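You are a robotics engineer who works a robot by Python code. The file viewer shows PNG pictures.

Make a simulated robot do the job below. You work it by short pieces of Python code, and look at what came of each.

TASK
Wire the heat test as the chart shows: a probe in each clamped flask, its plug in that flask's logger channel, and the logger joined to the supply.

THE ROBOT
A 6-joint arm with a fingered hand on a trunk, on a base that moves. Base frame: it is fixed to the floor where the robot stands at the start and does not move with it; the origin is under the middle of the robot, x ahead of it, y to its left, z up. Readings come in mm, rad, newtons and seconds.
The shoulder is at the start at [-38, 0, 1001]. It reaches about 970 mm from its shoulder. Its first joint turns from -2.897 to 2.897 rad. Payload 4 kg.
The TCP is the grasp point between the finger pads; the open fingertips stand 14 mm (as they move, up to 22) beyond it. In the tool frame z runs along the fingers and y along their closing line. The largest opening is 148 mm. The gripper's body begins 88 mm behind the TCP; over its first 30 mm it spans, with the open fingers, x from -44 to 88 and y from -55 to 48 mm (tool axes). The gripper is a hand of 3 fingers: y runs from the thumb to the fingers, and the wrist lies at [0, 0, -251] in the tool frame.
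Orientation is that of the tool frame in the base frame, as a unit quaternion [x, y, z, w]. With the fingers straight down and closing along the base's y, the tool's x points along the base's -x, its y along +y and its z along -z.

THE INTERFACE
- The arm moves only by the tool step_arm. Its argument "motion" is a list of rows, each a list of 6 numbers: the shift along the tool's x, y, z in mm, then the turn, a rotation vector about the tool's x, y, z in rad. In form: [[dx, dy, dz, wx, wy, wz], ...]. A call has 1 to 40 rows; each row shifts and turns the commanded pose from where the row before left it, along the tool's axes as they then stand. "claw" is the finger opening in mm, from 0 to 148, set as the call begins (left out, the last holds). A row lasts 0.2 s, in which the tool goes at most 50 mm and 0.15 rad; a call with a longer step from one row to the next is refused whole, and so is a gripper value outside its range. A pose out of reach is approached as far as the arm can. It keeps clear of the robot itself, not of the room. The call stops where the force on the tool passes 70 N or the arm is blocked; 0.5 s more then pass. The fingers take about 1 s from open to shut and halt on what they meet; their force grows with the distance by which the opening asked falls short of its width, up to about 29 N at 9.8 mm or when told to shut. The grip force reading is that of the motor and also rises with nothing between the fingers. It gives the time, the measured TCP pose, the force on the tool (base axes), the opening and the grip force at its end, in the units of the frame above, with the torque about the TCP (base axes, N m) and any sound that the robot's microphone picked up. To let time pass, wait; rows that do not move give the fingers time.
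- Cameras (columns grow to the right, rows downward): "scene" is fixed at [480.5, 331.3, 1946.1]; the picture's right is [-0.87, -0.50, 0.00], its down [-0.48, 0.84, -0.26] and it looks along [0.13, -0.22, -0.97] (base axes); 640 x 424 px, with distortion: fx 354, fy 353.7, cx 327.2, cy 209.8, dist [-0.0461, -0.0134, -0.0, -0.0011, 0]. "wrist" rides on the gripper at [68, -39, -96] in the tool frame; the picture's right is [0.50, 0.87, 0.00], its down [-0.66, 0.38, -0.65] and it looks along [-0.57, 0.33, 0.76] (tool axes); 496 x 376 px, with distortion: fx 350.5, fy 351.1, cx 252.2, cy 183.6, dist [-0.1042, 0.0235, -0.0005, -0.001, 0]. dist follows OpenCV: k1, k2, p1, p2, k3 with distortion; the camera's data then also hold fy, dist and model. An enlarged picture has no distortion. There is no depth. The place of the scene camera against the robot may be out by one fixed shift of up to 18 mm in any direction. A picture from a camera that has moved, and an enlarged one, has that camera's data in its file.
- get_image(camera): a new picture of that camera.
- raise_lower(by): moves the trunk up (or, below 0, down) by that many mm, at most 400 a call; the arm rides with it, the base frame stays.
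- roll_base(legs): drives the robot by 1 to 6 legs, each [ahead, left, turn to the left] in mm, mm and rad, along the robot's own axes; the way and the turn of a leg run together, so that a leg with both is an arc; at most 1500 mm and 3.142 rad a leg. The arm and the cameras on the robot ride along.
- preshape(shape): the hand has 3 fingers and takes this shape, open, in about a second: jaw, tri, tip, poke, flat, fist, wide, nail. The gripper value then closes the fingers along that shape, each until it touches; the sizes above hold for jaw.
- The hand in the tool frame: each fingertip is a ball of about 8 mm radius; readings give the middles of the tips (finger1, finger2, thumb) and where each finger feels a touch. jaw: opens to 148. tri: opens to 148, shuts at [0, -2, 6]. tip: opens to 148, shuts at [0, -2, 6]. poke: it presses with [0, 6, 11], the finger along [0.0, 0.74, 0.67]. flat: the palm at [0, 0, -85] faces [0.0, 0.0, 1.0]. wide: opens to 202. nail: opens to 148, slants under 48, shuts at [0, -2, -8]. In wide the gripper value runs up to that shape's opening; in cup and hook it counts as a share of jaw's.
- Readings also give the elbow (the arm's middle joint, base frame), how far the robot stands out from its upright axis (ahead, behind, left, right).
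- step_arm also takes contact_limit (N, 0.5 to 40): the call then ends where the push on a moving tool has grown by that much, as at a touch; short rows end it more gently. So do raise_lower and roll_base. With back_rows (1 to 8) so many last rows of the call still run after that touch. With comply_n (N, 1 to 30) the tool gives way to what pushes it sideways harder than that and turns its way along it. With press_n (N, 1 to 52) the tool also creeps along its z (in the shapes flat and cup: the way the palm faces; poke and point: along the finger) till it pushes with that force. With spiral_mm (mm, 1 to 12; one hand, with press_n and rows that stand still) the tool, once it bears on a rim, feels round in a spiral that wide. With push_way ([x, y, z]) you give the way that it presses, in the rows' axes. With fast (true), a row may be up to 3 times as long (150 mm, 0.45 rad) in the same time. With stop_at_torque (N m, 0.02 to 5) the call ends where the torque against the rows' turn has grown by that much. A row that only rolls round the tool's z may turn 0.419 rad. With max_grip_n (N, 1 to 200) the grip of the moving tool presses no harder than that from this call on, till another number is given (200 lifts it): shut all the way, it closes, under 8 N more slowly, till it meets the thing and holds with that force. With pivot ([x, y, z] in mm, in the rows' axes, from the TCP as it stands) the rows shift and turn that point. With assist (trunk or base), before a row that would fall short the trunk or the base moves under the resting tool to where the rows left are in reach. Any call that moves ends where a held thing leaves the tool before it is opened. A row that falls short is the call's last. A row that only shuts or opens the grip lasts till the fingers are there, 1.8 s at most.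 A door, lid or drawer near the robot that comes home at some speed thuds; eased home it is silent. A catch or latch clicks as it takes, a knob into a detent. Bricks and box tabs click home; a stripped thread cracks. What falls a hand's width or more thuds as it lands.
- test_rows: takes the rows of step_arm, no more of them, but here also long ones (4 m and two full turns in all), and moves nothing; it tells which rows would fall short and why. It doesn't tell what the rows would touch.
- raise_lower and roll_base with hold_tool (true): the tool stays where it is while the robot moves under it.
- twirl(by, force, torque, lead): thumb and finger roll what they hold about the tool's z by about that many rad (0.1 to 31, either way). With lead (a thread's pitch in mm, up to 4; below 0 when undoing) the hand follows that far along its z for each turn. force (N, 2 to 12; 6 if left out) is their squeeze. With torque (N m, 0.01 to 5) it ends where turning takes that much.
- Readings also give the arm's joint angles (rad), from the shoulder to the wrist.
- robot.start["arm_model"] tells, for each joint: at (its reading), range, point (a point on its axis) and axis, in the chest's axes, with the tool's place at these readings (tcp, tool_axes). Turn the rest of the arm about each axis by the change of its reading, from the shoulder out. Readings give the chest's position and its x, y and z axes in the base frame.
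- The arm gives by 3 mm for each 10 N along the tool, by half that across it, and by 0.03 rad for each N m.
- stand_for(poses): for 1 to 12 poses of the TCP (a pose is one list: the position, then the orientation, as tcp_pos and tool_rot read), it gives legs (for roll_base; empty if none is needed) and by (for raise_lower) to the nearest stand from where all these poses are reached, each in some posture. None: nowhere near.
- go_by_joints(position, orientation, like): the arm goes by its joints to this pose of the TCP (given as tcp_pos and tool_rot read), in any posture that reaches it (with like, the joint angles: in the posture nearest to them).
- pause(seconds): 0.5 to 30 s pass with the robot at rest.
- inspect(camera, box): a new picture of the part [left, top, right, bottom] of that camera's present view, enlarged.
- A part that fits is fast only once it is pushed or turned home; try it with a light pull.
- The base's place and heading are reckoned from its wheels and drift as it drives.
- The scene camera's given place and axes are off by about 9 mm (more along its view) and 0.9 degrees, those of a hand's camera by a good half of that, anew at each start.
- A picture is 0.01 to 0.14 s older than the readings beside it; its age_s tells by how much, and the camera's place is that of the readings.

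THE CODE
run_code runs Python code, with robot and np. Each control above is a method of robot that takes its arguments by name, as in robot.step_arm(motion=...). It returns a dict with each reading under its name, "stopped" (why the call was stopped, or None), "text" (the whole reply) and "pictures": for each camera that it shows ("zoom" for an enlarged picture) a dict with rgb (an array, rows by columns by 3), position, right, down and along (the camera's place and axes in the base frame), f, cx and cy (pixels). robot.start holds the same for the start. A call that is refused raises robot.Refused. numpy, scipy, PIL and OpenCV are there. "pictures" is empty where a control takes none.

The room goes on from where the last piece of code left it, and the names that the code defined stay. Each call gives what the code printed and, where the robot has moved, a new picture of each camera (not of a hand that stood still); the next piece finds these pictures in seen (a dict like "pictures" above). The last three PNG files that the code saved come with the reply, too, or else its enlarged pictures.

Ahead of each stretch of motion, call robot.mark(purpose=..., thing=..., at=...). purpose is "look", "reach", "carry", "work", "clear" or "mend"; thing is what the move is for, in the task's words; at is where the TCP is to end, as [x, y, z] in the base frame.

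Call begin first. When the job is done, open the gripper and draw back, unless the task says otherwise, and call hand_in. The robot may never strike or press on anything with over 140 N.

Request:
begin()

```text
The code runs in /workdir/runs/start0.
time_s: 0.0
tcp_pos: [319.8, -130.2, 1128.0]
tool_rot: [0.0, 1.0, 0.0, -0.001]
force: [0.0, -0.4, -0.2]
torque: [0.01, -0.02, 0.02]
finger_gap: 147.8
gripper_force: 0.0
shape: jaw
fingertips: [[70.6, 40.2, 5.3], [-70.7, 40.7, 6.1], [0.1, -81.6, 6.6]]
joint angles: [0.442, -0.195, 0.0, 1.688, 0.084, 1.471, -2.014]
elbow: [2.3, 16.0, 1371.7]
trunk travel left (down, up): [-150.0, 167.0]
robot x, y, heading: [2.1, -0.3, -0.001]
stands out: [402.0, 316.0, 332.0, 260.0]
chest position: [-67.3, 0.2, 1007.2]
chest axes: [[0.9806, 0.0, -0.196], [0.0, 1.0, 0.0], [0.196, 0.0, 0.9806]]
at 0 s; pictures: scene, wrist
```

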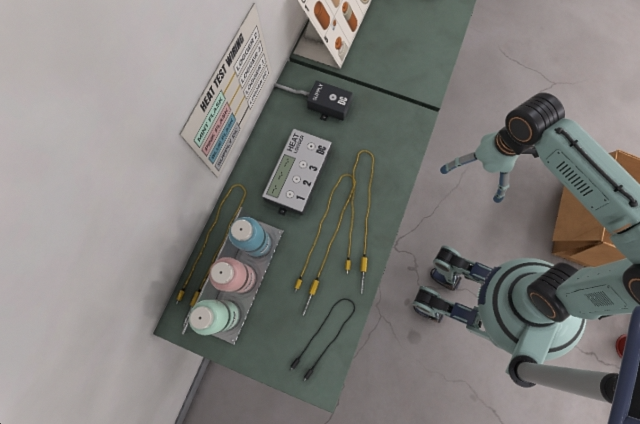

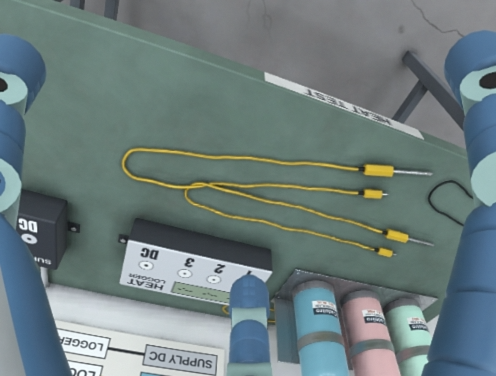

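```python
import numpy as np, cv2
from PIL import Image
print(robot.start.keys())
for k,v in robot.start.items():
    if k!='pictures': print(k, v)
for c,p in robot.start['pictures'].items():
    print(c,{k:v for k,v in p.items() if k!='rgb'})
r=robot.inspect(camera='scene', box=[170,0,300,185]); z1=r['pictures']['zoom']; print(r['text']); print({k:v for k,v in z1.items() if k!='rgb'})
r=robot.inspect(camera='scene', box=[150,170,300,350]); z2=r['pictures']['zoom']
r=robot.inspect(camera='scene', box=[250,70,390,230]); z3=r['pictures']['zoom']
```

```text
dict_keys(['stopped', 'text', 'time_s', 'tcp_pos', 'tool_rot', 'force', 'torque', 'finger_gap', 'gripper_force', 'shape', 'fingertips', 'joint angles', 'elbow', 'trunk travel left (down, up)', 'robot x, y, heading', 'stands out', 'chest position', 'chest axes', 'pictures', 'arm_model'])
stopped None
text time_s: 0.0
tcp_pos: [319.8, -130.2, 1128.0]
tool_rot: [0.0, 1.0, 0.0, -0.001]
force: [0.0, -0.4, -0.2]
torque: [0.01, -0.02, 0.02]
finger_gap: 147.8
gripper_force: 0.0
shape: jaw
fingertips: [[70.6, 40.2, 5.3], [-70.7, 40.7, 6.1], [0.1, -81.6, 6.6]]
joint angles: [0.442, -0.195, 0.0, 1.688, 0.084, 1.471, -2.014]
elbow: [2.3, 16.0, 1371.7]
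trunk travel left (down, up): [-150.0, 167.0]
robot x, y, heading: [2.1, -0.3, -0.001]
stands out: [402.0, 316.0, 332.0, 260.0]
chest position: [-67.3, 0.2, 1007.2]
chest axes: [[0.9806, 0.0, -0.196], [0.0, 1.0, 0.0], [0.196, 0.0, 0.9806]]
time_s 0.0
tcp_pos [319.8, -130.2, 1128.0]
tool_rot [0.0, 1.0, 0.0, -0.001]
force [0.0, -0.4, -0.2]
torque [0.01, -0.02, 0.02]
finger_gap 147.8
gripper_force 0.0
shape jaw
fingertips [[70.6, 40.2, 5.3], [-70.7, 40.7, 6.1], [0.1, -81.6, 6.6]]
joint angles [0.442, -0.195, 0.0, 1.688, 0.084, 1.471, -2.014]
elbow [2.3, 16.0, 1371.7]
trunk travel left (down, up) [-150.0, 167.0]
robot x, y, heading [2.1, -0.3, -0.001]
stands out [402.0, 316.0, 332.0, 260.0]
chest position [-67.3, 0.2, 1007.2]
chest axes [[0.9806, 0.0, -0.196], [0.0, 1.0, 0.0], [0.196, 0.0, 0.9806]]
arm_model {'at': [0.44174, -0.19583, 0.0, 1.68738, 0.08412, 1.47149, -2.01324], 'range': [[-2.86234, 2.86234], [-1.46608, 2.05949], [0.0, 0.0], [0.03491, 2.56563], [-2.86234, 2.86234], [-2.00713, 2.00713], [-3.00197, 3.00197]], 'point': [[30.0, 0.0, -167.5], [30.0, 0.0, 0.0], [10.2, 9.3, 110.2], [-2.2, 15.2, 374.6], [94.8, -30.6, 421.3], [306.6, -130.8, 439.9], [320.3, -130.8, 371.3]], 'axis': [[0.0, 0.0, -1.0], [0.4275, 0.904, 0.0], [0.0, 0.0, 0.0], [0.4275, 0.904, 0.0], [0.9012, -0.4262, 0.0792], [0.42, 0.9036, 0.0838], [0.1961, -0.0002, -0.9806]], 'slides': [False, False, False, False, False, False, False], 'tcp': [355.7, -130.8, 194.1], 'tool_axes': [[-0.9806, 0.0001, -0.1961], [0.0002, 1.0, -0.0002], [0.1961, -0.0002, -0.9806]]}
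scene {'position': array([ 480.5,  331.3, 1946.1]), 'right': array([-0.8677, -0.4971,  0.    ]), 'down': array([-0.4807,  0.839 , -0.255 ]), 'along': array([ 0.1267, -0.2212, -0.967 ]), 'f': 354.0, 'cx': 327.2, 'cy': 209.8, 'fy': 353.7, 'dist': array([-0.0461, -0.0134, -0.    , -0.0011,  0.    ]), 'model': 'radial', 'age_s': 0.022}
wrist {'position': array([ 252.1, -170.6, 1222.7]), 'right': array([-0.4995,  0.8664,  0.    ]), 'down': array([0.6559, 0.3781, 0.6534]), 'along': array([ 0.5661,  0.3263, -0.7569]), 'f': 350.5, 'cx': 252.2, 'cy': 183.6, 'fy': 351.1, 'dist': array([-0.1042,  0.0235, -0.0005, -0.001 ,  0.    ]), 'model': 'radial', 'age_s': 0.036}
2.20 times; it has an f, cx and cy of its own
{'position': array([ 480.5,  331.3, 1946.1]), 'right': array([-0.8677, -0.4971,  0.    ]), 'down': array([-0.4807,  0.839 , -0.255 ]), 'along': array([ 0.1267, -0.2212, -0.967 ]), 'f': 779.8, 'cx': 528.1, 'cy': 477.0, 'age_s': 0.022}
at 0 s; pictures: 002_zoom.png, 003_zoom.png, 004_zoom.png
```

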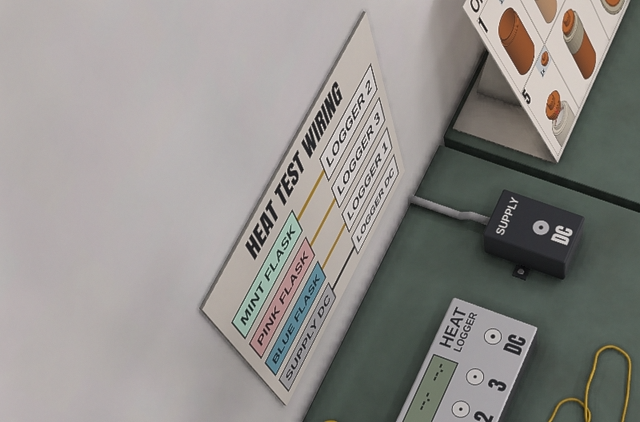

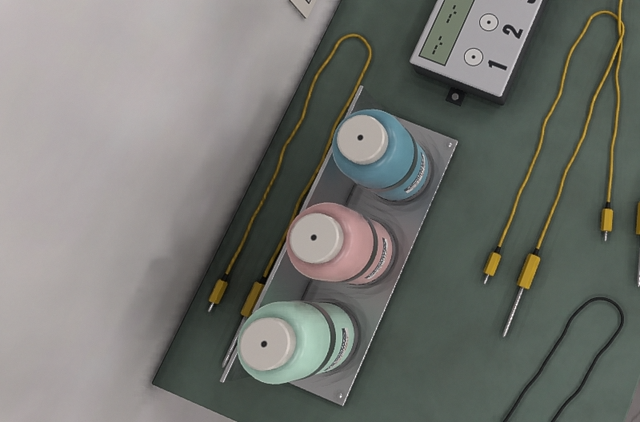

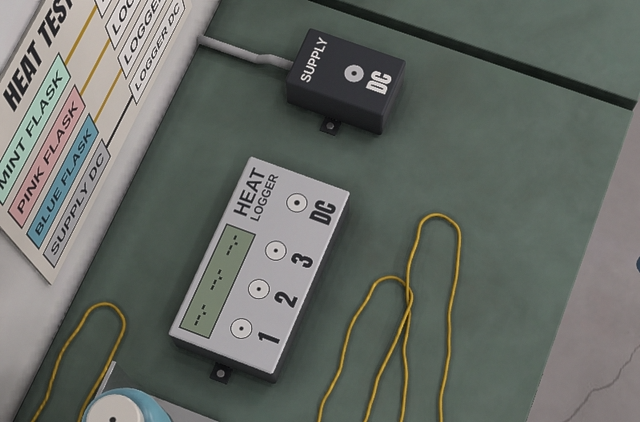

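```python
import os
def zoom(cam, box, name=None):
    r=robot.inspect(camera=cam, box=[int(b) for b in box]); z=r['pictures']['zoom']
    print(r['text'], z['rgb'].shape, z['f'], z['cx'], z['cy'])
    if name: Image.fromarray(z['rgb']).save(name)
    return z
za=zoom('scene',[175,50,285,150])
zb=zoom('scene',[280,240,387,330])
zc=zoom('scene',[270,290,380,390])
```

```text
4.09 times; it has an f, cx and cy of its own (422, 640, 3) 1449.0 723.8 667.7
4.65 times; it has an f, cx and cy of its own (422, 640, 3) 1644.7 289.9 -140.7
4.11 times; it has an f, cx and cy of its own (422, 640, 3) 1456.7 328.5 -331.1
at 0 s; pictures: 005_zoom.png, 006_zoom.png, 007_zoom.png
```

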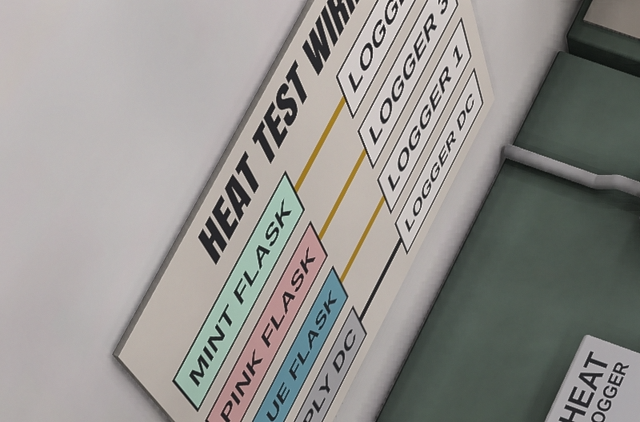

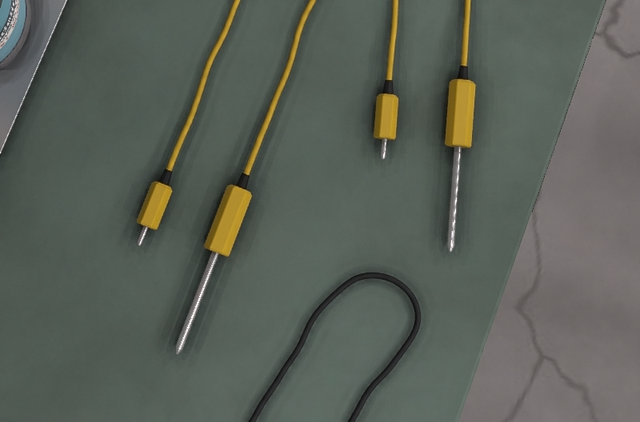

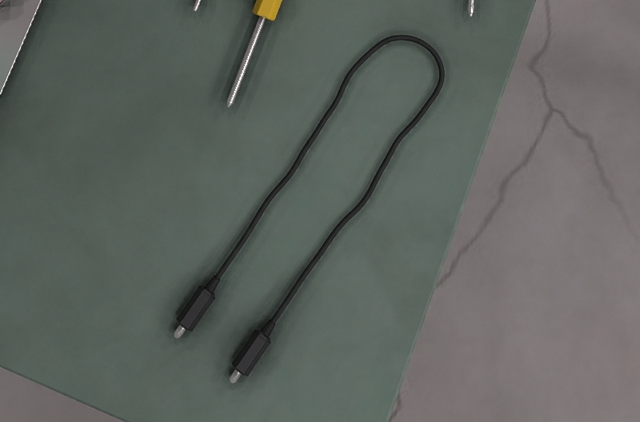

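```python
zd=zoom('wrist',[340,150,460,270])
ze=zoom('wrist',[100,130,300,320])
zf=zoom('scene',[160,270,240,345])
```

```text
3.00 times; it has an f, cx and cy of its own (375, 496, 3) 1051.4 -211.0 104.3
1.92 times; it has an f, cx and cy of its own (375, 496, 3) 672.0 352.1 104.7
5.46 times; it has an f, cx and cy of its own (422, 640, 3) 1932.6 1023.3 -330.3
at 0 s; pictures: 008_zoom.png, 009_zoom.png, 010_zoom.png
```

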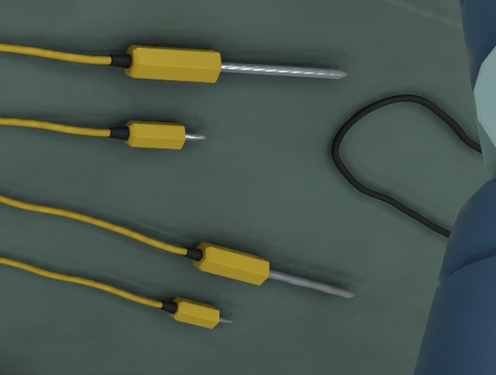

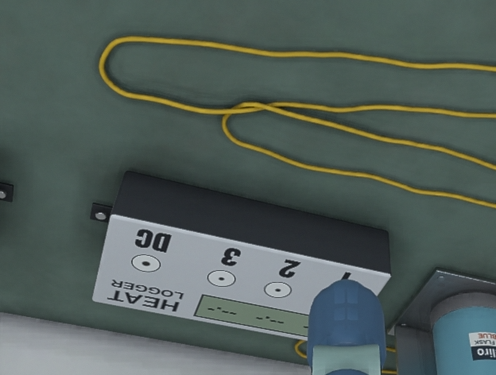

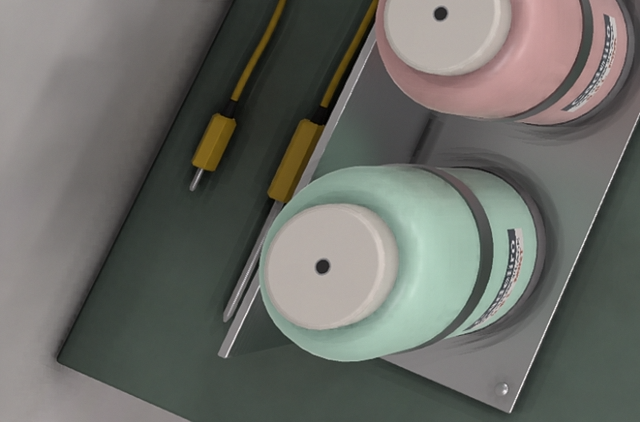

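```python
from scipy.spatial.transform import Rotation as Rot
np.set_printoptions(precision=1, suppress=True, linewidth=150)
def ray(p,u,v):
    if 'dist' in p and p['dist'] is not None:
        K=np.array([[p['f'],0,p['cx']],[0,p.get('fy',p['f']),p['cy']],[0,0,1.]])
        x,y=cv2.undistortPoints(np.array([[[u,v]]],float),K,np.array(p['dist'],float))[0,0]
    else:
        x=(u-p['cx'])/p['f']; y=(v-p['cy'])/p.get('fy',p['f'])
    d=x*np.array(p['right'])+y*np.array(p['down'])+np.array(p['along'])
    return np.array(p['position'],float), d/np.linalg.norm(d)
def onz(p,u,v,z):
    o,d=ray(p,u,v); return o+d*(z-o[2])/d[2]
def tri(*obs):
    A=np.zeros((3,3));b=np.zeros(3);rs=[]
    for p,u,v in obs:
        o,d=ray(p,u,v); M=np.eye(3)-np.outer(d,d); A+=M;b+=M@o; rs.append((o,M))
    X=np.linalg.solve(A,b)
    return X,[round(float(np.linalg.norm(M@(X-o))),1) for o,M in rs]
def proj(p,X):
    X=np.atleast_2d(X)-np.array(p['position'])
    c=np.stack([X@p['right'],X@p['down'],X@p['along']],1)
    x=c[:,0]/c[:,2];y=c[:,1]/c[:,2]
    if 'dist' in p and p['dist'] is not None:
        k1,k2,p1,p2,k3=p['dist']; r2=x*x+y*y; s=1+k1*r2+k2*r2**2+k3*r2**3
        x,y=x*s+2*p1*x*y+p2*(r2+2*x*x), y*s+p1*(r2+2*y*y)+2*p2*x*y
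    return np.stack([p['f']*x+p['cx'],p.get('fy',p['f'])*y+p['cy']],1)
S0=robot.start['pictures']['scene'];W0=robot.start['pictures']['wrist']
pairs={'probeA tip':((zb,451,251),(zd,347,74)),
'probeA front':((zb,458,147),(zd,221,67)),
'probeA back':((zb,463,79),(zd,130,62)),
'plugA tip':((zb,383,159),(zd,206,137)),
'plugA back':((zb,388,94),(zd,128,134)),
'probeB tip':((zb,178,353),(zd,354,296)),
'probeB front':((zb,216,252),(zd,269,272)),
'probeB back':((zb,241,188),(zd,200,255)),
'plugB tip':((zb,140,245),(zd,232,322)),
'plugB back':((zb,163,183),(zd,176,308)),
'DC':((z3,296,203),(ze,146,263)),
'ch3':((z3,275,250),(ze,221,278)),
'ch2':((z3,258,289),(ze,277,289)),
'supply':((z3,353,73),(W0,30,239)),
'logtab':((z3,220,373),(z3,220,373)),
}
for k,v in pairs.items():
    try: print(k,*tri(*v))
    except Exception as e: print(k,e)
```

```text
probeA tip [402.4 252.  801.2] [3.2, 3.2]
probeA front [430.8 188.9 804.7] [2.5, 2.5]
probeA back [450.3 145.9 805.9] [3.1, 3.1]
plugA tip [471.8 220.9 801. ] [2.9, 2.9]
plugA back [490.1 180.6 803.4] [2.8, 2.8]
probeB tip [527.5 401.4 799.4] [1.7, 1.7]
probeB front [537.1 332.9 802.5] [0.0, 0.0]
probeB back [545.6 286.8 801.6] [1.9, 1.9]
plugB tip [585.5 354.  799.5] [1.3, 1.3]
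plugB back [592.6 311.  800.5] [0.7, 0.7]
DC [779.2 -80.4 859. ] [0.1, 0.1]
ch3 [770.  -12.5 857. ] [0.4, 0.4]
ch2 [762.6  41.7 854.8] [0.1, 0.1]
supply [ 806.  -273.6  866. ] [1.7, 1.7]
logtab [ 488.3  326.2 1914.2] [0.0, 0.0]
at 0 s; pictures: none, as the robot has not moved
```

```python
def ortho(p,z,xr,yr,s=1.0,grid=100):
    xs=np.arange(xr[1],xr[0],-1/s); ys=np.arange(yr[1],yr[0],-1/s)
    Xg,Yg=np.meshgrid(xs,ys,indexing='ij')
    P=np.stack([Xg.ravel(),Yg.ravel(),np.full(Xg.size,z)],1)
    uv=proj(p,P).astype(np.float32)
    im=cv2.remap(p['rgb'],uv[:,0].reshape(Xg.shape),uv[:,1].reshape(Xg.shape),cv2.INTER_CUBIC)
    im=np.ascontiguousarray(im)
    if grid:
        for x in range(int(np.ceil(xr[0]/grid)*grid),int(xr[1]),grid):
            r=int((xr[1]-x)*s); cv2.line(im,(0,r),(im.shape[1],r),(255,255,255),1); cv2.putText(im,str(x),(2,r-2),0,0.4,(255,0,0),1)
        for y in range(int(np.ceil(yr[0]/grid)*grid),int(yr[1]),grid):
            c=int((yr[1]-y)*s); cv2.line(im,(c,0),(c,im.shape[0]),(255,255,255),1); cv2.putText(im,str(y),(c+2,12),0,0.4,(255,0,0),1)
    return im
Image.fromarray(ortho(S0,797,(-100,1150),(-500,900),0.8)).save('top.png')
zr=zoom('scene',[180,205,290,345])
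zw=zoom('wrist',[270,260,450,375])
Image.fromarray(zr['rgb']).save('zr.png');Image.fromarray(zw['rgb']).save('zw.png')
```

```text
2.97 times; it has an f, cx and cy of its own (422, 640, 3) 1050.2 596.7 14.4
2.56 times; it has an f, cx and cy of its own (375, 496, 3) 898.1 -46.0 -162.1
at 0 s; pictures: top.png, zr.png, zw.png
```

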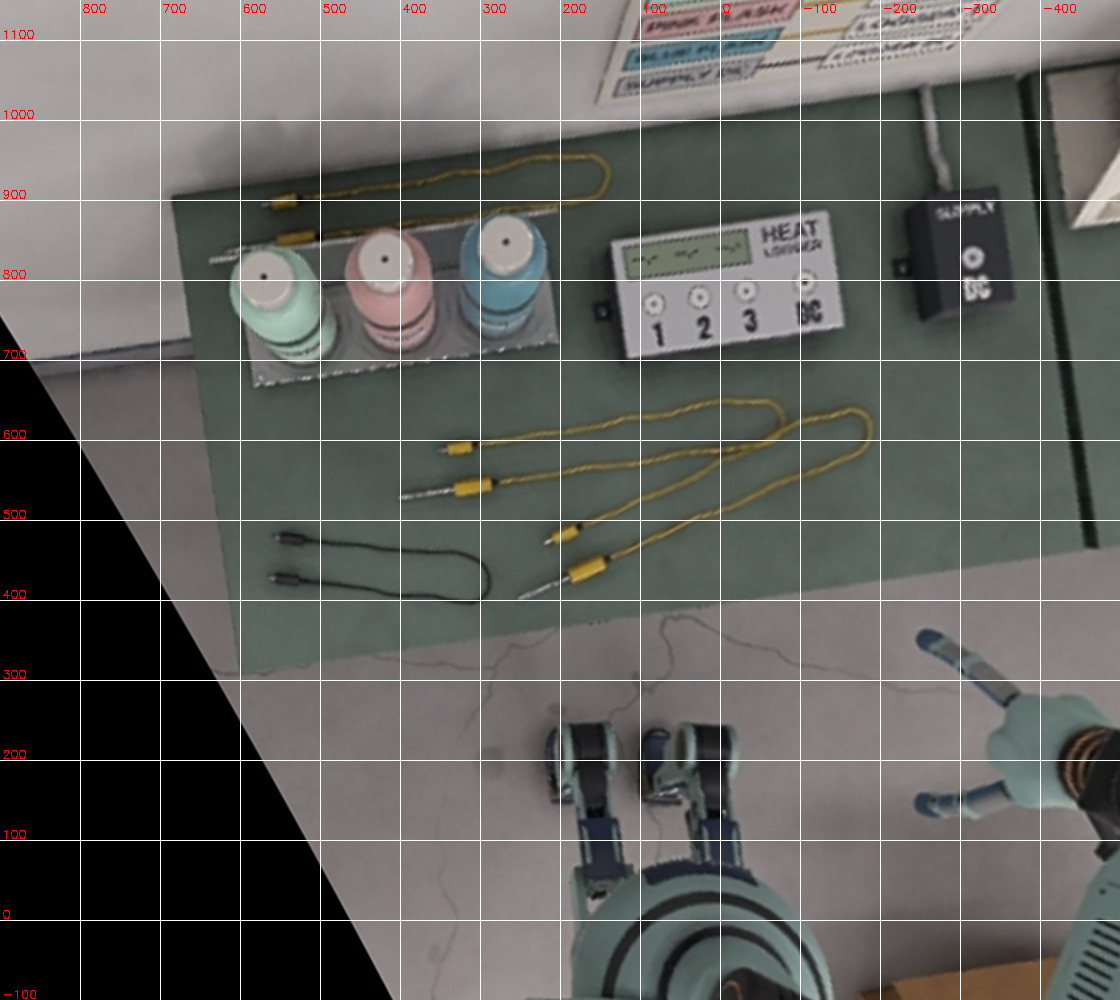

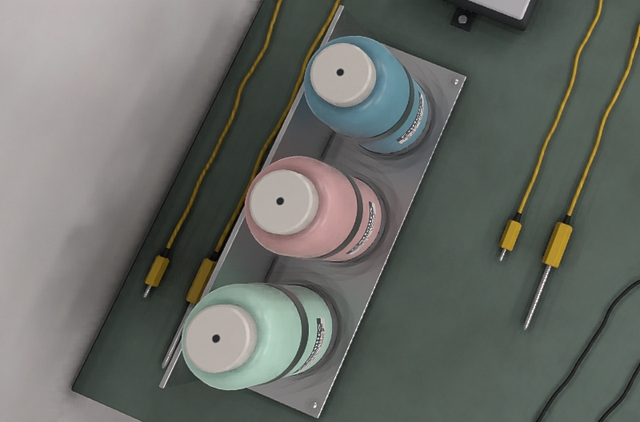

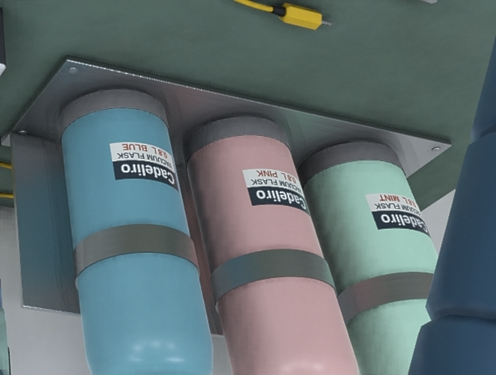

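```python
zh=zoom('scene',[430,85,600,215])
zi=zoom('scene',[400,200,640,424])
zj=zoom('scene',[270,0,480,120])
```

```text
3.10 times; it has an f, cx and cy of its own (422, 640, 3) 1096.2 -283.5 405.5
1.71 times; it has an f, cx and cy of its own (422, 640, 3) 606.2 21.4 17.7
2.96 times; it has an f, cx and cy of its own (422, 640, 3) 1047.4 172.2 665.3
at 0 s; pictures: 013_zoom.png, 014_zoom.png, 015_zoom.png
```

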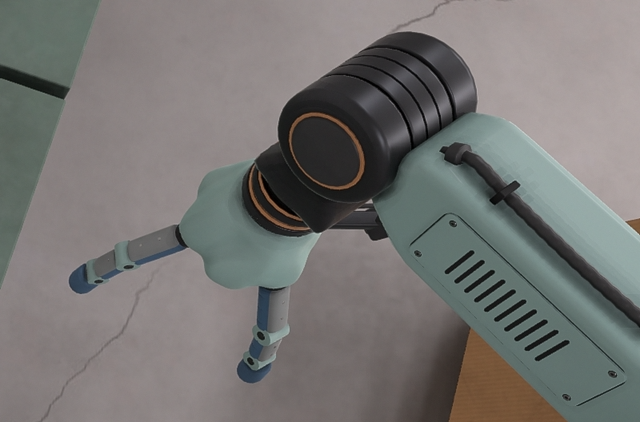

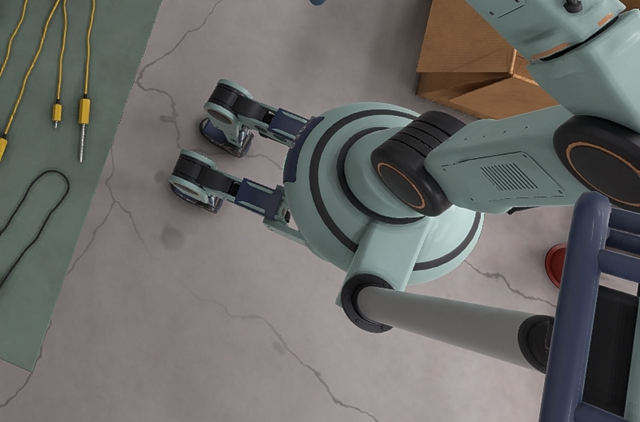

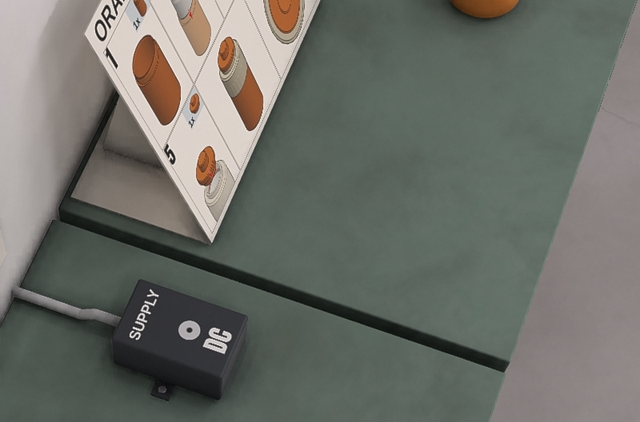

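```python
print('rack RF',tri((zr,466,76),(zw,67,57)))
print('rack LF',tri((zr,318,417),(zw,451,141)))
print('screw RF',tri((zr,456,81),(zw,73,71)))
print('screw LF',tri((zr,315,405),(zw,438,149)))
print('plate top R',tri((zr,342,7),(zw,22,308)))
print('rack RB',onz(zw,2,137,797))
print('logger FL top',tri((z3,275,375),(ze,390,273)))
print('logger FR top',tri((z3,350,192),(ze,113,213)))
print('logger BR top',tri((z3,251,156),(ze,92,302)))
for z in (780,790,797):
    print(z,'table BL',onz(zr,72,388,z),'FL',onz(S0,332,412,z),'FR',onz(zj,504,371,z),'BR',onz(zj,52,221,z))
for z in (980,1000,1020,1040):
    print(z,onz(zr,340,72,z),onz(zr,280,201,z),onz(zr,215,338,z))
print('C probe', onz(zf,228,320,800),onz(zf,280,199,803),onz(zf,313,122,803))
print('C plug', onz(zf,192,189,800),onz(zf,203,168,803),onz(zf,225,116,803))
print('skirting',onz(S0,207,361,0),onz(S0,183,423,0),onz(S0,203,359,80),onz(S0,176,423,80))
print('chart',[onz(z1,*p,z) for p,z in [((286,405),900),((286,405),850),((203,315),1200),((203,315),1100)]])
zk=zoom('scene',[150,330,240,424])
zl=zoom('scene',[195,170,290,240])
zm=zoom('wrist',[0,250,260,376])
```

```text
rack RF (array([721.5, 202.8, 799.8]), [0.0, 0.0])
rack LF (array([667.1, 584.5, 788.5]), [1.3, 1.3])
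screw RF (array([727.7, 213.1, 805.2]), [0.8, 0.8])
screw LF (array([675.7, 574.8, 794.6]), [0.8, 0.8])
plate top R (array([832.6, 221.5, 946.8]), [0.7, 0.7])
rack RB [850.3 222.9 797. ]
logger FL top (array([689.4, 124.3, 851.6]), [2.0, 2.0])
logger FR top (array([ 726.7, -127.2,  859.3]), [0.8, 0.8])
logger BR top (array([ 861.8, -106.3,  861.6]), [1.2, 1.2])
780 table BL [909.6 690.3 780. ] FL [307.8 602.9 780. ] FR [ 463.4 -468.9  780. ] BR [1064.6 -374.8  780. ]
790 table BL [905.9 687.2 790. ] FL [309.3 600.6 790. ] FR [ 463.6 -462.1  790. ] BR [1059.6 -368.8  790. ]
797 table BL [903.3 685.1 797. ] FL [310.3 598.9 797. ] FR [ 463.7 -457.2  797. ] BR [1056.1 -364.5  797. ]
980 [788.2 278.4 980. ] [769.6 405.5 980. ] [752.1 532.7 980. ]
1000 [ 781.8  279.5 1000. ] [ 763.6  404.  1000. ] [ 746.5  528.6 1000. ]
1020 [ 775.4  280.6 1020. ] [ 757.7  402.5 1020. ] [ 740.9  524.4 1020. ]
1040 [ 769.1  281.7 1040. ] [ 751.7  400.9 1040. ] [ 735.2  520.2 1040. ]
C probe [831.1 620.5 800. ] [843.  551.5 803. ] [851.4 507.1 803. ]
C plug [890.9 572.7 800. ] [891.2 559.4 803. ] [897.4 529.5 803. ]
skirting [872.1 898.2   0. ] [ 812.1 1209.8    0. ] [878.6 877.3  80. ] [ 827.9 1191.7   80. ]
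chart [array([968.9, 171.3, 900. ]), array([992.2, 163.6, 850. ]), array([ 960.7,  177.6, 1200. ]), array([1025.1,  157. , 1100. ])]
4.18 times; it has an f, cx and cy of its own (422, 640, 3) 1481.4 887.6 -507.5
5.99 times; it has an f, cx and cy of its own (422, 640, 3) 2120.7 829.7 240.1
1.76 times; it has an f, cx and cy of its own (375, 496, 3) 618.3 481.5 5.2
at 0 s; pictures: 016_zoom.png, 017_zoom.png, 018_zoom.png
```

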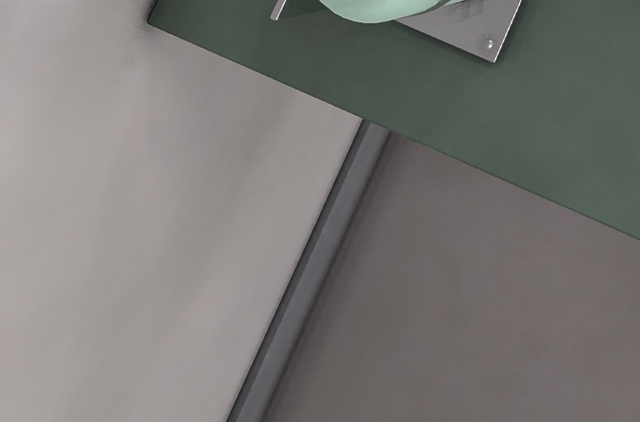

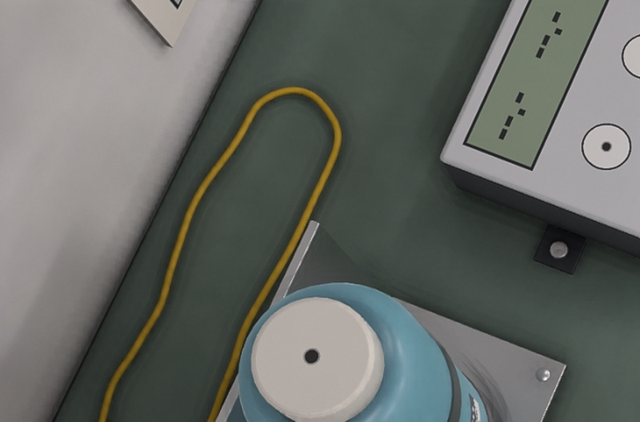

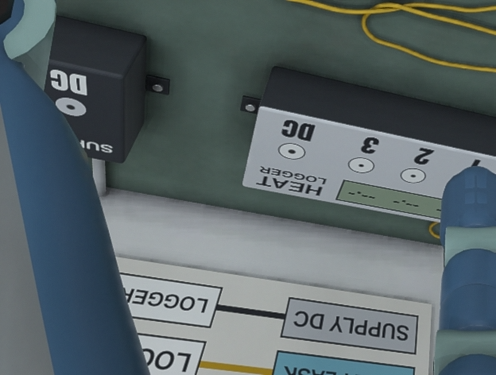

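```python
Image.fromarray(ortho(S0,0,(-1000,1200),(-1000,1500),0.4,200)).save('floor.png')
AM=robot.start['arm_model']
q_at=np.array(AM['at']);PT=np.array(AM['point']);AX=np.array(AM['axis']);RNG=np.array(AM['range'])
def fk(q,Rc,pc):
    R=np.eye(3);t=np.zeros(3);pts=[];axs=[]
    for i in range(7):
        pts.append(R@PT[i]+t);axs.append(R@AX[i])
        if i==2: continue
        Ri=Rot.from_rotvec(AX[i]/np.linalg.norm(AX[i])*(q[i]-q_at[i])).as_matrix()
        t=t+R@(PT[i]-Ri@PT[i]);R=R@Ri
    p=R@np.array(AM['tcp'])+t; Rt=R@np.array(AM['tool_axes']).T
    return Rc@p+pc,Rc@Rt,np.array(pts)@Rc.T+pc,np.array(axs)@Rc.T
def chest(r): return np.array(r['chest axes']).T,np.array(r['chest position'])
p,R,pts,axs=fk(robot.start['joint angles'],*chest(robot.start))
print(p,R,pts,sep='\n')
print(proj(zh,pts[5]),proj(zh,pts[6]),proj(zi,pts[0]),proj(zi,pts[1]),proj(zi,pts[3]))
R0=Rot.from_quat(robot.start['tool_rot']).as_matrix()
tips=np.array(robot.start['fingertips'])@R0.T+robot.start['tcp_pos']
print(proj(zh,tips),proj(W0,tips))
TD=np.array([0.9896,0.144,0]);TW=np.array([0.144,-0.9896,0]);TO=np.array([310.,599.,0]);Z=np.array([0,0,1.])
def T(d,w,z): return TO+d*TD+w*TW+z*Z
def toT(p): p=np.array(p)-TO; return np.array([p@TD,p@TW,p[2]])
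def frame(zax,xax=None,yax=None):
    z=np.array(zax,float);z/=np.linalg.norm(z)
    if xax is not None:
        x=np.array(xax,float);x-=z*(x@z);x/=np.linalg.norm(x);y=np.cross(z,x)
    else:
        y=np.array(yax,float);y-=z*(y@z);y/=np.linalg.norm(y);x=np.cross(y,z)
    return np.stack([x,y,z],1)
def pose(p,R): return list(map(float,p))+list(map(float,Rot.from_matrix(R).as_quat()))
for sx in (1,-1):
    Rg=frame(-Z,xax=sx*TW)
    print(sx,'tool y',Rg[:,1],robot.stand_for(poses=[pose(T(521,146,810),Rg),pose(T(521,146,1100),Rg),pose(T(570,137,810),Rg)])['text'])
```

```text
[ 319.5 -130.8 1127.3]
[[-1. -0. -0.]
 [-0.  1.  0.]
 [ 0.  0. -1.]]
[[ -70.7    0.2  837.1]
 [ -37.9    0.2 1001.3]
 [ -35.6    9.5 1113.3]
 [   4.2   15.3 1374.9]
 [ 108.5  -30.6 1401.6]
 [ 319.8 -130.8 1378. ]
 [ 319.7 -130.8 1308. ]]
[[357.6 117.9]] [[295.6 173.8]] [[383.6 169.8]] [[425.7 157.4]] [[636.7 135.8]]
[[239.3 364.3]
 [ 74.8 281.3]
 [216.8 200.2]] [[486.8  62.5]
 [254.4 290. ]
 [ 24.8  60.8]]
1 tool y [-1.  -0.1  0. ] legs: [[525.0, 825.0, 0.0]]
by: 0.0
-1 tool y [ 1.   0.1 -0. ] legs: [[525.0, 825.0, 0.0]]
by: 0.0
at 0 s; pictures: scene, wrist, floor.png
```

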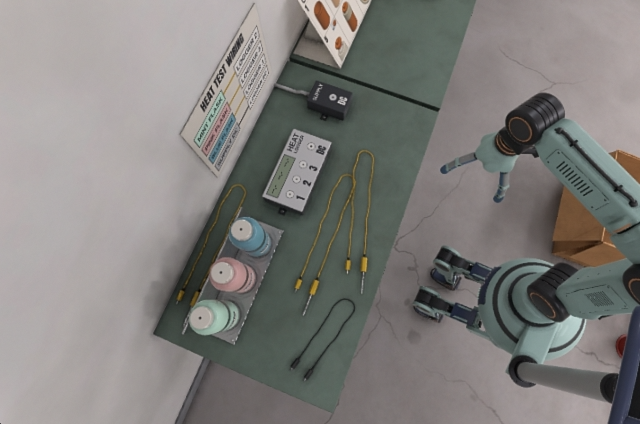

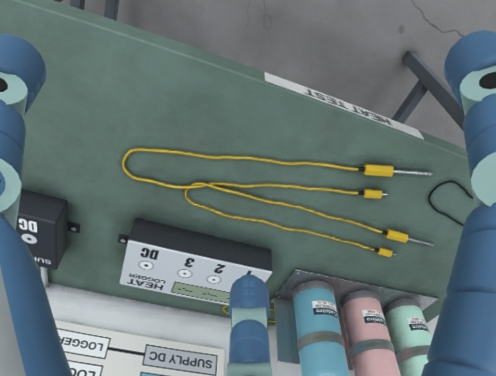

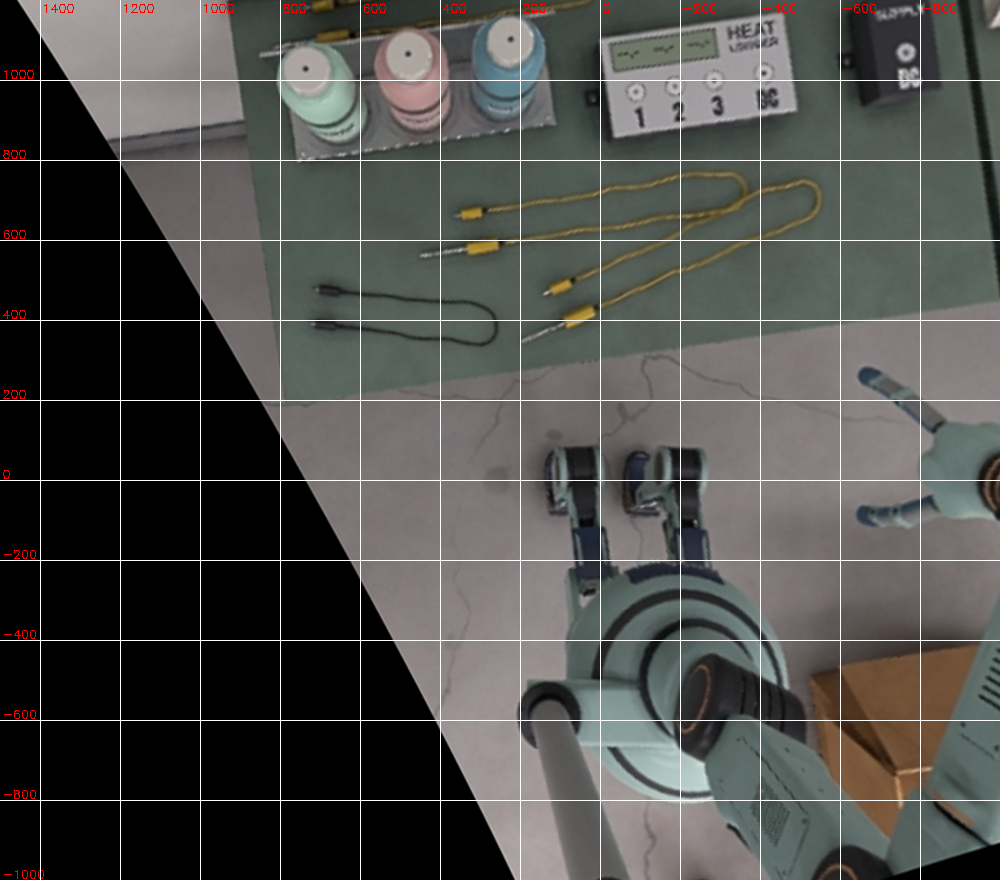

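```python
def rel_row(p0,R0,p1,R1):
    return list(map(float,R0.T@(np.array(p1)-p0)))+list(map(float,Rot.from_matrix(R0.T@R1).as_rotvec()))
p0=np.array(robot.start['tcp_pos'])
Rg=frame(-Z,xax=[0,-1,0])
for x in (600,630,660,690,720):
    for z in (811,1000):
        r=robot.test_rows(motion=[rel_row(p0,R0,[x,0,z],Rg)]); print(x,z,r['text'].replace('\n',' | '))
Rg=frame(-Z,xax=TW)
for ps in ([T(521,146,811)],[T(521,146,811),T(521,146,960)],[T(480,146,811)],[T(440,146,811)],[T(400,146,811)]):
    print(robot.stand_for(poses=[pose(p,Rg) for p in ps])['text'].replace('\n',' | '))
```

```text
600 811 would fall short: row 1 (row 1: joint 6 at its end (1 is at the shoulder); short by 37.0 mm and 0.14 rad; no clear posture reaches the last pose from here; it does with the base 71.0 mm ahead and 71.0 to the left; it does with the tool turned by [-0.192, -0.192, 0.0] rad about the base axes; with assist the robot looks for a place from which the rows are in reach) | fingertips at the last pose, as now bent (base frame): [[560.0, -72.0, 805.0], [560.0, 70.0, 805.0], [683.0, -1.0, 805.0]]
600 1000 would fall short: row 1 (row 1: joint 6 at its end (1 is at the shoulder); short by 30.0 mm and 0.157 rad; no clear posture reaches the last pose from here; it does with the base 71.0 mm ahead and 71.0 to the left; it does with the tool turned by [-0.192, -0.192, 0.0] rad about the base axes; with assist the robot looks for a place from which the rows are in reach) | fingertips at the last pose, as now bent (base frame): [[559.0, -72.0, 994.0], [559.0, 70.0, 994.0], [682.0, -1.0, 994.0]]
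630 811 would fall short: row 1 (row 1: joint 6 at its end (1 is at the shoulder); short by 39.0 mm and 0.14 rad; no clear posture reaches the last pose from here; it does with the base 71.0 mm ahead and 71.0 to the left; it does with the tool turned by [-0.192, -0.192, 0.0] rad about the base axes; with assist the robot looks for a place from which the rows are in reach) | fingertips at the last pose, as now bent (base frame): [[590.0, -72.0, 805.0], [590.0, 70.0, 805.0], [713.0, -1.0, 805.0]]
630 1000 would fall short: row 1 (row 1: joint 6 at its end (1 is at the shoulder); short by 32.0 mm and 0.157 rad; no clear posture reaches the last pose from here; it does with the base 71.0 mm ahead and 71.0 to the left; it does with the tool turned by [-0.192, -0.192, 0.0] rad about the base axes; with assist the robot looks for a place from which the rows are in reach) | fingertips at the last pose, as now bent (base frame): [[589.0, -72.0, 994.0], [589.0, 70.0, 994.0], [712.0, -1.0, 994.0]]
660 811 would fall short: row 1 (row 1: joint 6 at its end (1 is at the shoulder); short by 41.0 mm and 0.14 rad; no clear posture reaches the last pose from here; it does with the base 71.0 mm ahead and 71.0 to the left; it does with the tool turned by [-0.192, -0.192, 0.0] rad about the base axes; with assist the robot looks for a place from which the rows are in reach) | fingertips at the last pose, as now bent (base frame): [[620.0, -72.0, 805.0], [620.0, 70.0, 805.0], [743.0, -1.0, 805.0]]
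660 1000 would fall short: row 1 (row 1: joint 6 at its end (1 is at the shoulder); short by 35.0 mm and 0.157 rad; no clear posture reaches the last pose from here; it does with the base 71.0 mm ahead and 71.0 to the left and the trunk moved by 150.0; it does with the tool turned by [-0.367, -0.367, 0.0] rad about the base axes; with assist the robot looks for a place from which the rows are in reach) | fingertips at the last pose, as now bent (base frame): [[619.0, -72.0, 994.0], [619.0, 70.0, 994.0], [742.0, -1.0, 994.0]]
690 811 would fall short: row 1 (row 1: joint 6 at its end (1 is at the shoulder); short by 43.0 mm and 0.14 rad; no clear posture reaches the last pose from here; it does with the base 71.0 mm ahead and 71.0 to the left; it does with the tool turned by [-0.367, -0.367, 0.0] rad about the base axes; with assist the robot looks for a place from which the rows are in reach) | fingertips at the last pose, as now bent (base frame): [[650.0, -72.0, 805.0], [650.0, 70.0, 805.0], [773.0, -1.0, 805.0]]
690 1000 would fall short: row 1 (row 1: the arm is stretched; short by 61.0 mm and 0.227 rad; no clear posture reaches the last pose from here; it does with the base 71.0 mm ahead and 71.0 to the left and the trunk moved by 150.0; with assist the robot looks for a place from which the rows are in reach) | fingertips at the last pose, as now bent (base frame): [[649.0, -72.0, 994.0], [649.0, 70.0, 994.0], [772.0, -1.0, 994.0]]
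720 811 would fall short: row 1 (row 1: joint 6 at its end (1 is at the shoulder); short by 53.0 mm and 0.157 rad; no clear posture reaches the last pose from here; it does with the base 141.0 mm ahead and 141.0 to the left; with assist the robot looks for a place from which the rows are in reach) | fingertips at the last pose, as now bent (base frame): [[680.0, -72.0, 805.0], [680.0, 70.0, 805.0], [803.0, -1.0, 805.0]]
720 1000 would fall short: row 1 (row 1: the arm is stretched; short by 98.0 mm and 0.349 rad; no clear posture reaches the last pose from here; it does with the base 141.0 mm ahead and 141.0 to the left and the trunk moved by 150.0; with assist the robot looks for a place from which the rows are in reach) | fingertips at the last pose, as now bent (base frame): [[679.0, -72.0, 994.0], [679.0, 70.0, 994.0], [802.0, -1.0, 994.0]]
legs: [[375.0, 225.0, 0.0]] | by: -100.0
legs: [[525.0, 825.0, 0.0]] | by: 0.0
legs: [[375.0, 225.0, 0.0]] | by: -100.0
legs: [[300.0, 225.0, 0.0]] | by: 0.0
legs: [[300.0, 225.0, 0.0]] | by: 0.0
at 0 s; pictures: scene, wrist
```

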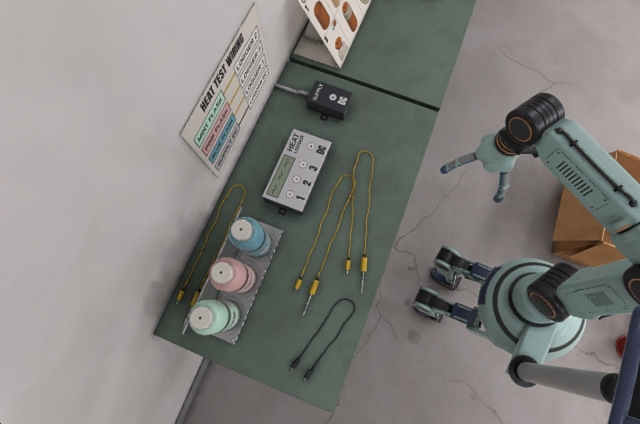

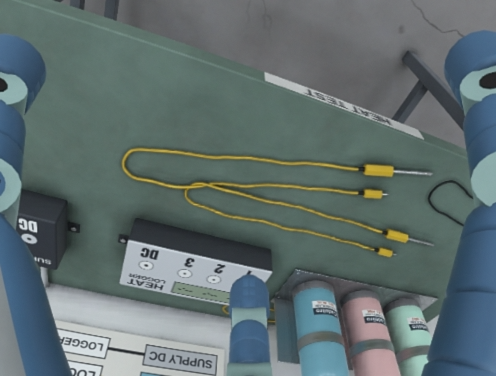

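```python
from scipy.spatial.transform import Slerp
np.set_printoptions(precision=2)
JI=[0,1,3,4,5,6]
def ik(p,R,q,Rc,pc,it=60):
    q=np.array(q,float)
    for _ in range(it):
        pp,RR,pts,axs=fk(q,Rc,pc)
        e=np.r_[(p-pp)/300,Rot.from_matrix(R@RR.T).as_rotvec()]
        if np.linalg.norm(e)<1e-4: break
        J=np.stack([np.r_[np.cross(axs[i],pp-pts[i])/300,axs[i]] for i in JI],1)
        dq=np.linalg.solve(J.T@J+1e-4*np.eye(6),J.T@e); dq*=min(1,0.2/np.abs(dq).max())
        q[JI]+=dq
    return q,np.linalg.norm(e)
def interp(wps,dp=40,dr=0.13,ease=True,blend=0):
    """poses along waypoints [(p,R),...]; corners rounded by smoothing"""
    P=np.array([w[0] for w in wps],float);Rs=Rot.from_matrix([w[1] for w in wps])
    L=[max(np.linalg.norm(P[i+1]-P[i])/dp,(Rs[i].inv()*Rs[i+1]).magnitude()/dr,1e-6) for i in range(len(P)-1)]
    s=np.r_[0,np.cumsum(L)];n=max(1,int(np.ceil(s[-1])))
    if ease and n>=3:
        w=np.r_[0.5,np.ones(n-1),0.6,0.25] if n>4 else np.r_[0.7,np.ones(n-1),0.4]
    else: w=np.ones(n)
    t=np.cumsum(w)/w.sum()*s[-1];t[-1]=s[-1];t=np.minimum(t,s[-1])
    sl=Slerp(s,Rs);out=[]
    for ti in t:
        b=min(blend,ti,s[-1]-ti)
        tt=np.clip(ti+np.linspace(-b,b,7),0,s[-1])
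        out.append((np.array([np.interp(tt,s,P[:,k]).mean() for k in range(3)]),sl(tt).mean().as_matrix()))
    return out
FL={'blue':(412,385),'pink':(412,260),'mint':(412,135)}
ZT=795;ZF=1030
def dbox(P,lo,hi):
    return np.linalg.norm(np.maximum(np.maximum(np.array(lo)-P,P-np.array(hi)),0),axis=1)
def dcyl(P,c,r,z1):
    return np.hypot(np.maximum(np.hypot(P[:,0]-c[0],P[:,1]-c[1])-r,0),np.maximum(P[:,2]-z1,0))
probes_in=set()
def clear(q,Rc,pc,p=None,R=None):
    pp,RR,pts,axs=fk(q,Rc,pc)
    if p is None: p,R=pp,RR
    parts={}
    wr=pts[5];fa=(pts[4]-wr)/np.linalg.norm(pts[4]-wr)
    parts['fore']=(wr+np.outer(np.arange(70,350,20),fa),55)
    parts['upper']=(pts[1]+np.outer(np.linspace(0,1,12),pts[3]-pts[1]),60)
    parts['wrist']=(wr+np.outer([-15,0,15],axs[5]),42)
    ring=lambda r,z:[[r*np.cos(a),r*np.sin(a),z] for a in np.linspace(0,2*np.pi,16,endpoint=False)]
    parts['palm']=(np.array(ring(40,-96)+ring(40,-115)+ring(40,-132)+ring(28,-160)+ring(28,-190)+ring(28,-215))@R.T+p,9)
    parts['cam']=(np.array([[68,-39,-96],[68,-39,-112]])@R.T+p,21)
    best=(1e9,'','')
    for k,(P,r) in parts.items():
        Pt=np.stack([(P-TO)@TD,(P-TO)@TW,P[:,2]],1)
        D={'table':dbox(Pt,(0,0,0),(600,2200,ZT)),'wall':606-Pt[:,0],'plate':dbox(Pt,(460,66,0),(466,451,947)),
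           'logger':dbox(Pt,(308,524,0),(446,780,857)),'supply':dbox(Pt,(318,890,0),(445,985,864))}
        for f,c in FL.items():
            D[f]=np.minimum(dcyl(Pt,c,31,ZF),dcyl(Pt,c,46,ZF-35))
            if f in probes_in: D[f]=np.minimum(D[f],dcyl(Pt,c,10,ZF+70))
        for o,dv in D.items():
            c=dv.min()-r
            if c<best[0]: best=(round(float(c)),k,o)
    return best
def sim(path,q,Rc,pc,every=1,show=True):
    worst=(1e9,);qs=[]
    for i,(p,R) in enumerate(path):
        q,e=ik(p,R,q,Rc,pc);c=clear(q,Rc,pc,p,R);qs.append(q)
        bad=[j+1 for j in JI if not RNG[j,0]+0.03<q[j]<RNG[j,1]-0.03]
        if c[0]<worst[0]: worst=c+(i,)
        if (show and (i%every==0 or i==len(path)-1)) or bad or e>1e-3: print(i,toT(p).round(0),q[JI],c,'LIMIT %s'%bad if bad else '','UNREACH' if e>1e-3 else '')
    print('rows',len(path),'worst',worst,'max dq',np.abs(np.diff(np.array(qs),axis=0)).max(0)[JI] if len(qs)>1 else '')
    return q
Rc0,pc0=chest(robot.start)
def stand(x,y,h=0,up=0):
    Rz=Rot.from_euler('z',h).as_matrix(); return Rz@Rc0,Rz@pc0+[x,y,up]
def azv(a): return np.cos(np.radians(a))*TD+np.sin(np.radians(a))*TW   # a>0: to the right
RgC=frame(-Z,xax=TW)
for up in (0,120):
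  for az in (30,):
    Rc,pc=stand(400,815,0,up)
    q,e=ik(T(525,146,811),RgC,[0.6,0.8,0,1.2,0,1.0,2.5],Rc,pc)
    print('up',up,'az',az,q)
    Rh=frame(azv(az),xax=Z)
    path=interp([(T(525,146,811),RgC),(T(525,146,1000),RgC),(T(520,230,1130),frame(-Z+0.5*azv(50),xax=azv(60))),(T(412,385,1150),Rh),(T(412,385,1060),Rh)])
    sim(path,q,Rc,pc,2)
```

```text
up 0 az 30 [0.55 0.56 0.   1.55 0.13 0.87 2.37]
0 [525. 146. 830.] [0.55 0.53 1.54 0.13 0.91 2.37] (10, 'palm', 'plate')  
2 [525. 146. 907.] [0.57 0.43 1.46 0.12 1.08 2.38] (20, 'palm', 'mint')  
4 [525. 146. 984.] [0.58 0.37 1.34 0.11 1.27 2.39] (21, 'cam', 'wall')  
6 [ 524.  170. 1038.] [0.61 0.3  1.31 0.07 1.24 2.24] (20, 'cam', 'wall')  
8 [ 522.  201. 1085.] [0.66 0.23 1.31 0.07 1.14 2.02] (23, 'cam', 'wall')  
10 [ 519.  232. 1130.] [0.73 0.17 1.33 0.13 1.02 1.76] (33, 'cam', 'wall')  
12 [ 496.  264. 1134.] [0.84 0.08 1.56 0.37 0.68 1.42] (75, 'cam', 'wall')  
14 [ 474.  296. 1139.] [0.97 0.05 1.74 0.99 0.49 0.71] (119, 'cam', 'wall')  
16 [ 451.  329. 1143.] [ 1.09  0.09  1.84  1.72  0.6  -0.12] (104, 'palm', 'pink')  
18 [ 429.  361. 1147.] [ 1.2   0.21  1.87  2.05  0.89 -0.55] (94, 'palm', 'pink')  
20 [ 412.  385. 1131.] [ 1.25  0.36  1.84  2.19  1.15 -0.76] (80, 'palm', 'blue')  
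22 [ 412.  385. 1070.] [ 1.22  0.46  1.89  2.25  1.22 -0.9 ] (45, 'palm', 'pink')  
23 [ 412.  385. 1060.] [ 1.22  0.48  1.89  2.26  1.24 -0.92] (41, 'palm', 'pink')  
rows 24 worst (10, 'palm', 'plate', 0) max dq [0.06 0.08 0.13 0.41 0.17 0.46]
up 120 az 30 [0.53 0.77 0.   1.55 0.16 0.66 2.35]
0 [525. 146. 830.] [0.53 0.73 1.55 0.16 0.69 2.36] (10, 'palm', 'plate')  
2 [525. 146. 907.] [0.54 0.59 1.56 0.14 0.83 2.37] (20, 'palm', 'mint')  
4 [525. 146. 984.] [0.56 0.48 1.51 0.12 0.98 2.38] (21, 'cam', 'wall')  
6 [ 524.  170. 1038.] [0.58 0.38 1.53 0.08 0.94 2.24] (20, 'cam', 'wall')  
8 [ 522.  201. 1085.] [0.63 0.29 1.57 0.07 0.82 2.03] (23, 'cam', 'wall')  
10 [ 519.  232. 1130.] [0.69 0.22 1.61 0.15 0.69 1.74] (33, 'cam', 'wall')  
12 [ 496.  264. 1134.] [0.8  0.16 1.81 0.58 0.38 1.19] (75, 'cam', 'wall')  
14 [ 474.  296. 1139.] [ 0.92  0.17  1.95  1.7   0.36 -0.05] (119, 'cam', 'wall')  
16 [ 451.  329. 1143.] [ 1.04  0.25  2.01  2.17  0.68 -0.65] (104, 'palm', 'pink')  
18 [ 429.  361. 1147.] [ 1.15  0.4   1.98  2.28  1.03 -0.88] (94, 'palm', 'pink')  
20 [ 412.  385. 1131.] [ 1.2   0.57  1.91  2.3   1.3  -1.01] (80, 'palm', 'blue')  
22 [ 412.  385. 1070.] [ 1.18  0.7   1.9   2.35  1.37 -1.11] (45, 'palm', 'pink')  
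23 [ 412.  385. 1060.] [ 1.17  0.73  1.89  2.35  1.38 -1.13] (41, 'palm', 'pink')  
rows 24 worst (10, 'palm', 'plate', 0) max dq [0.06 0.09 0.11 0.58 0.18 0.64]
at 0 s; pictures: none, as the robot has not moved
```

```python
last=robot.start
LOG=[robot.start]
def cur(): return np.array(last['tcp_pos']),Rot.from_quat(last['tool_rot']).as_matrix()
def upd(r,quiet=False):
    global last
    if 'tcp_pos' in r: last=r; LOG.append(r)
    if not quiet:
        p,R=cur()
        print('#%d t'%(len(LOG)-1),r.get('time_s'),'stop:',r.get('stopped'),'| T',toT(p).round(1),'| F',r.get('force'),'M',r.get('torque'),'| gap',r.get('finger_gap'),'gf',r.get('gripper_force'))
        print('   tips',r.get('fingertips'),'q',r.get('joint angles'))
        known=('time_s','tcp_pos','tool_rot','force:','torque:','finger_gap','gripper_force','shape','fingertips','joint angles','elbow','trunk travel','robot x','stands out','chest ')
        ex=[l for l in r['text'].split('\n') if not l.startswith(known)]
        if ex: print('   ',ex)
    return r
def rows_of(path,start=None):
    p,R=start if start is not None else cur();rows=[]
    for p1,R1 in path:
        rows.append(rel_row(p,R,p1,R1));p,R=p1,R1
    return rows
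def plan(wps,dp=40,dr=0.13,blend=0,show=False,every=3,ease=True):
    path=interp([cur()]+list(wps),dp,dr,ease,blend)
    sim(path,np.array(last['joint angles']),*chest(last),every=every,show=show)
    return path
def run(path,extra=0,**kw):
    rows=rows_of(path)+[[0]*6]*extra
    assert len(rows)<=40,len(rows)
    return upd(robot.step_arm(motion=rows,**kw))
def go(wps,dp=40,dr=0.13,blend=0,extra=0,ease=True,**kw):
    return run(plan(wps,dp,dr,blend,ease=ease),extra,**kw)
pe=np.array([330.,-230,1135])
wps=[(p0+(pe-p0)*f,frame(-Z,xax=[np.cos(a),np.sin(a),0])) for f,a in [(1/3,np.radians(96)),(2/3,np.radians(13)),(1,np.radians(-70))]]
path=plan(wps,dr=0.148,show=True,every=6)
print(robot.test_rows(motion=rows_of(path))['text'])
robot.mark(purpose='reach',thing='probe behind the flask rack',at=[float(v) for v in pe])
r=run(path,claw=50)
```

```text
0 [ -95.  725. 1128.] [ 0.44 -0.19  1.68  0.08  1.47 -1.94] (417, 'upper', 'table')  
6 [ -96.  744. 1129.] [ 0.5  -0.16  1.65  0.09  1.48 -1.14] (417, 'upper', 'table')  
12 [ -97.  764. 1131.] [ 0.55 -0.13  1.62  0.1   1.49 -0.32] (417, 'upper', 'table')  
18 [ -98.  784. 1132.] [ 0.6  -0.1   1.58  0.11  1.5   0.49] (415, 'cam', 'table')  
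24 [ -99.  804. 1134.] [ 0.64 -0.07  1.54  0.12  1.51  1.31] (414, 'cam', 'table')  
30 [-100.  822. 1135.] [ 0.68 -0.03  1.5   0.12  1.52  2.08] (417, 'upper', 'table')  
31 [-100.  823. 1135.] [ 0.68 -0.03  1.5   0.12  1.52  2.12] (417, 'upper', 'table')  
rows 32 worst (414, 'cam', 'table', 19) max dq [0.01 0.01 0.01 0.   0.   0.14]
every row is in reach
fingertips at the last pose, as now bent (base frame): [[316.0, -311.0, 1127.0], [267.0, -178.0, 1127.0], [407.0, -203.0, 1128.0]]
#1 t 6.8 stop: None | T [ -99.   822.6 1133. ] | F [0.1, 0.0, -0.5] M [-0.01, 0.0, -0.05] | gap 49.9 gf 0.0
   tips [[29.2, 15.3, 5.7], [-28.5, 16.7, 5.8], [-0.2, -32.6, 6.2]] q [0.681, -0.03, 0.0, 1.497, 0.127, 1.518, 2.115]
    ["joints allow a turn about the tool's z of: [0.873, -5.061]"]
at 7 s; pictures: scene, wrist
```

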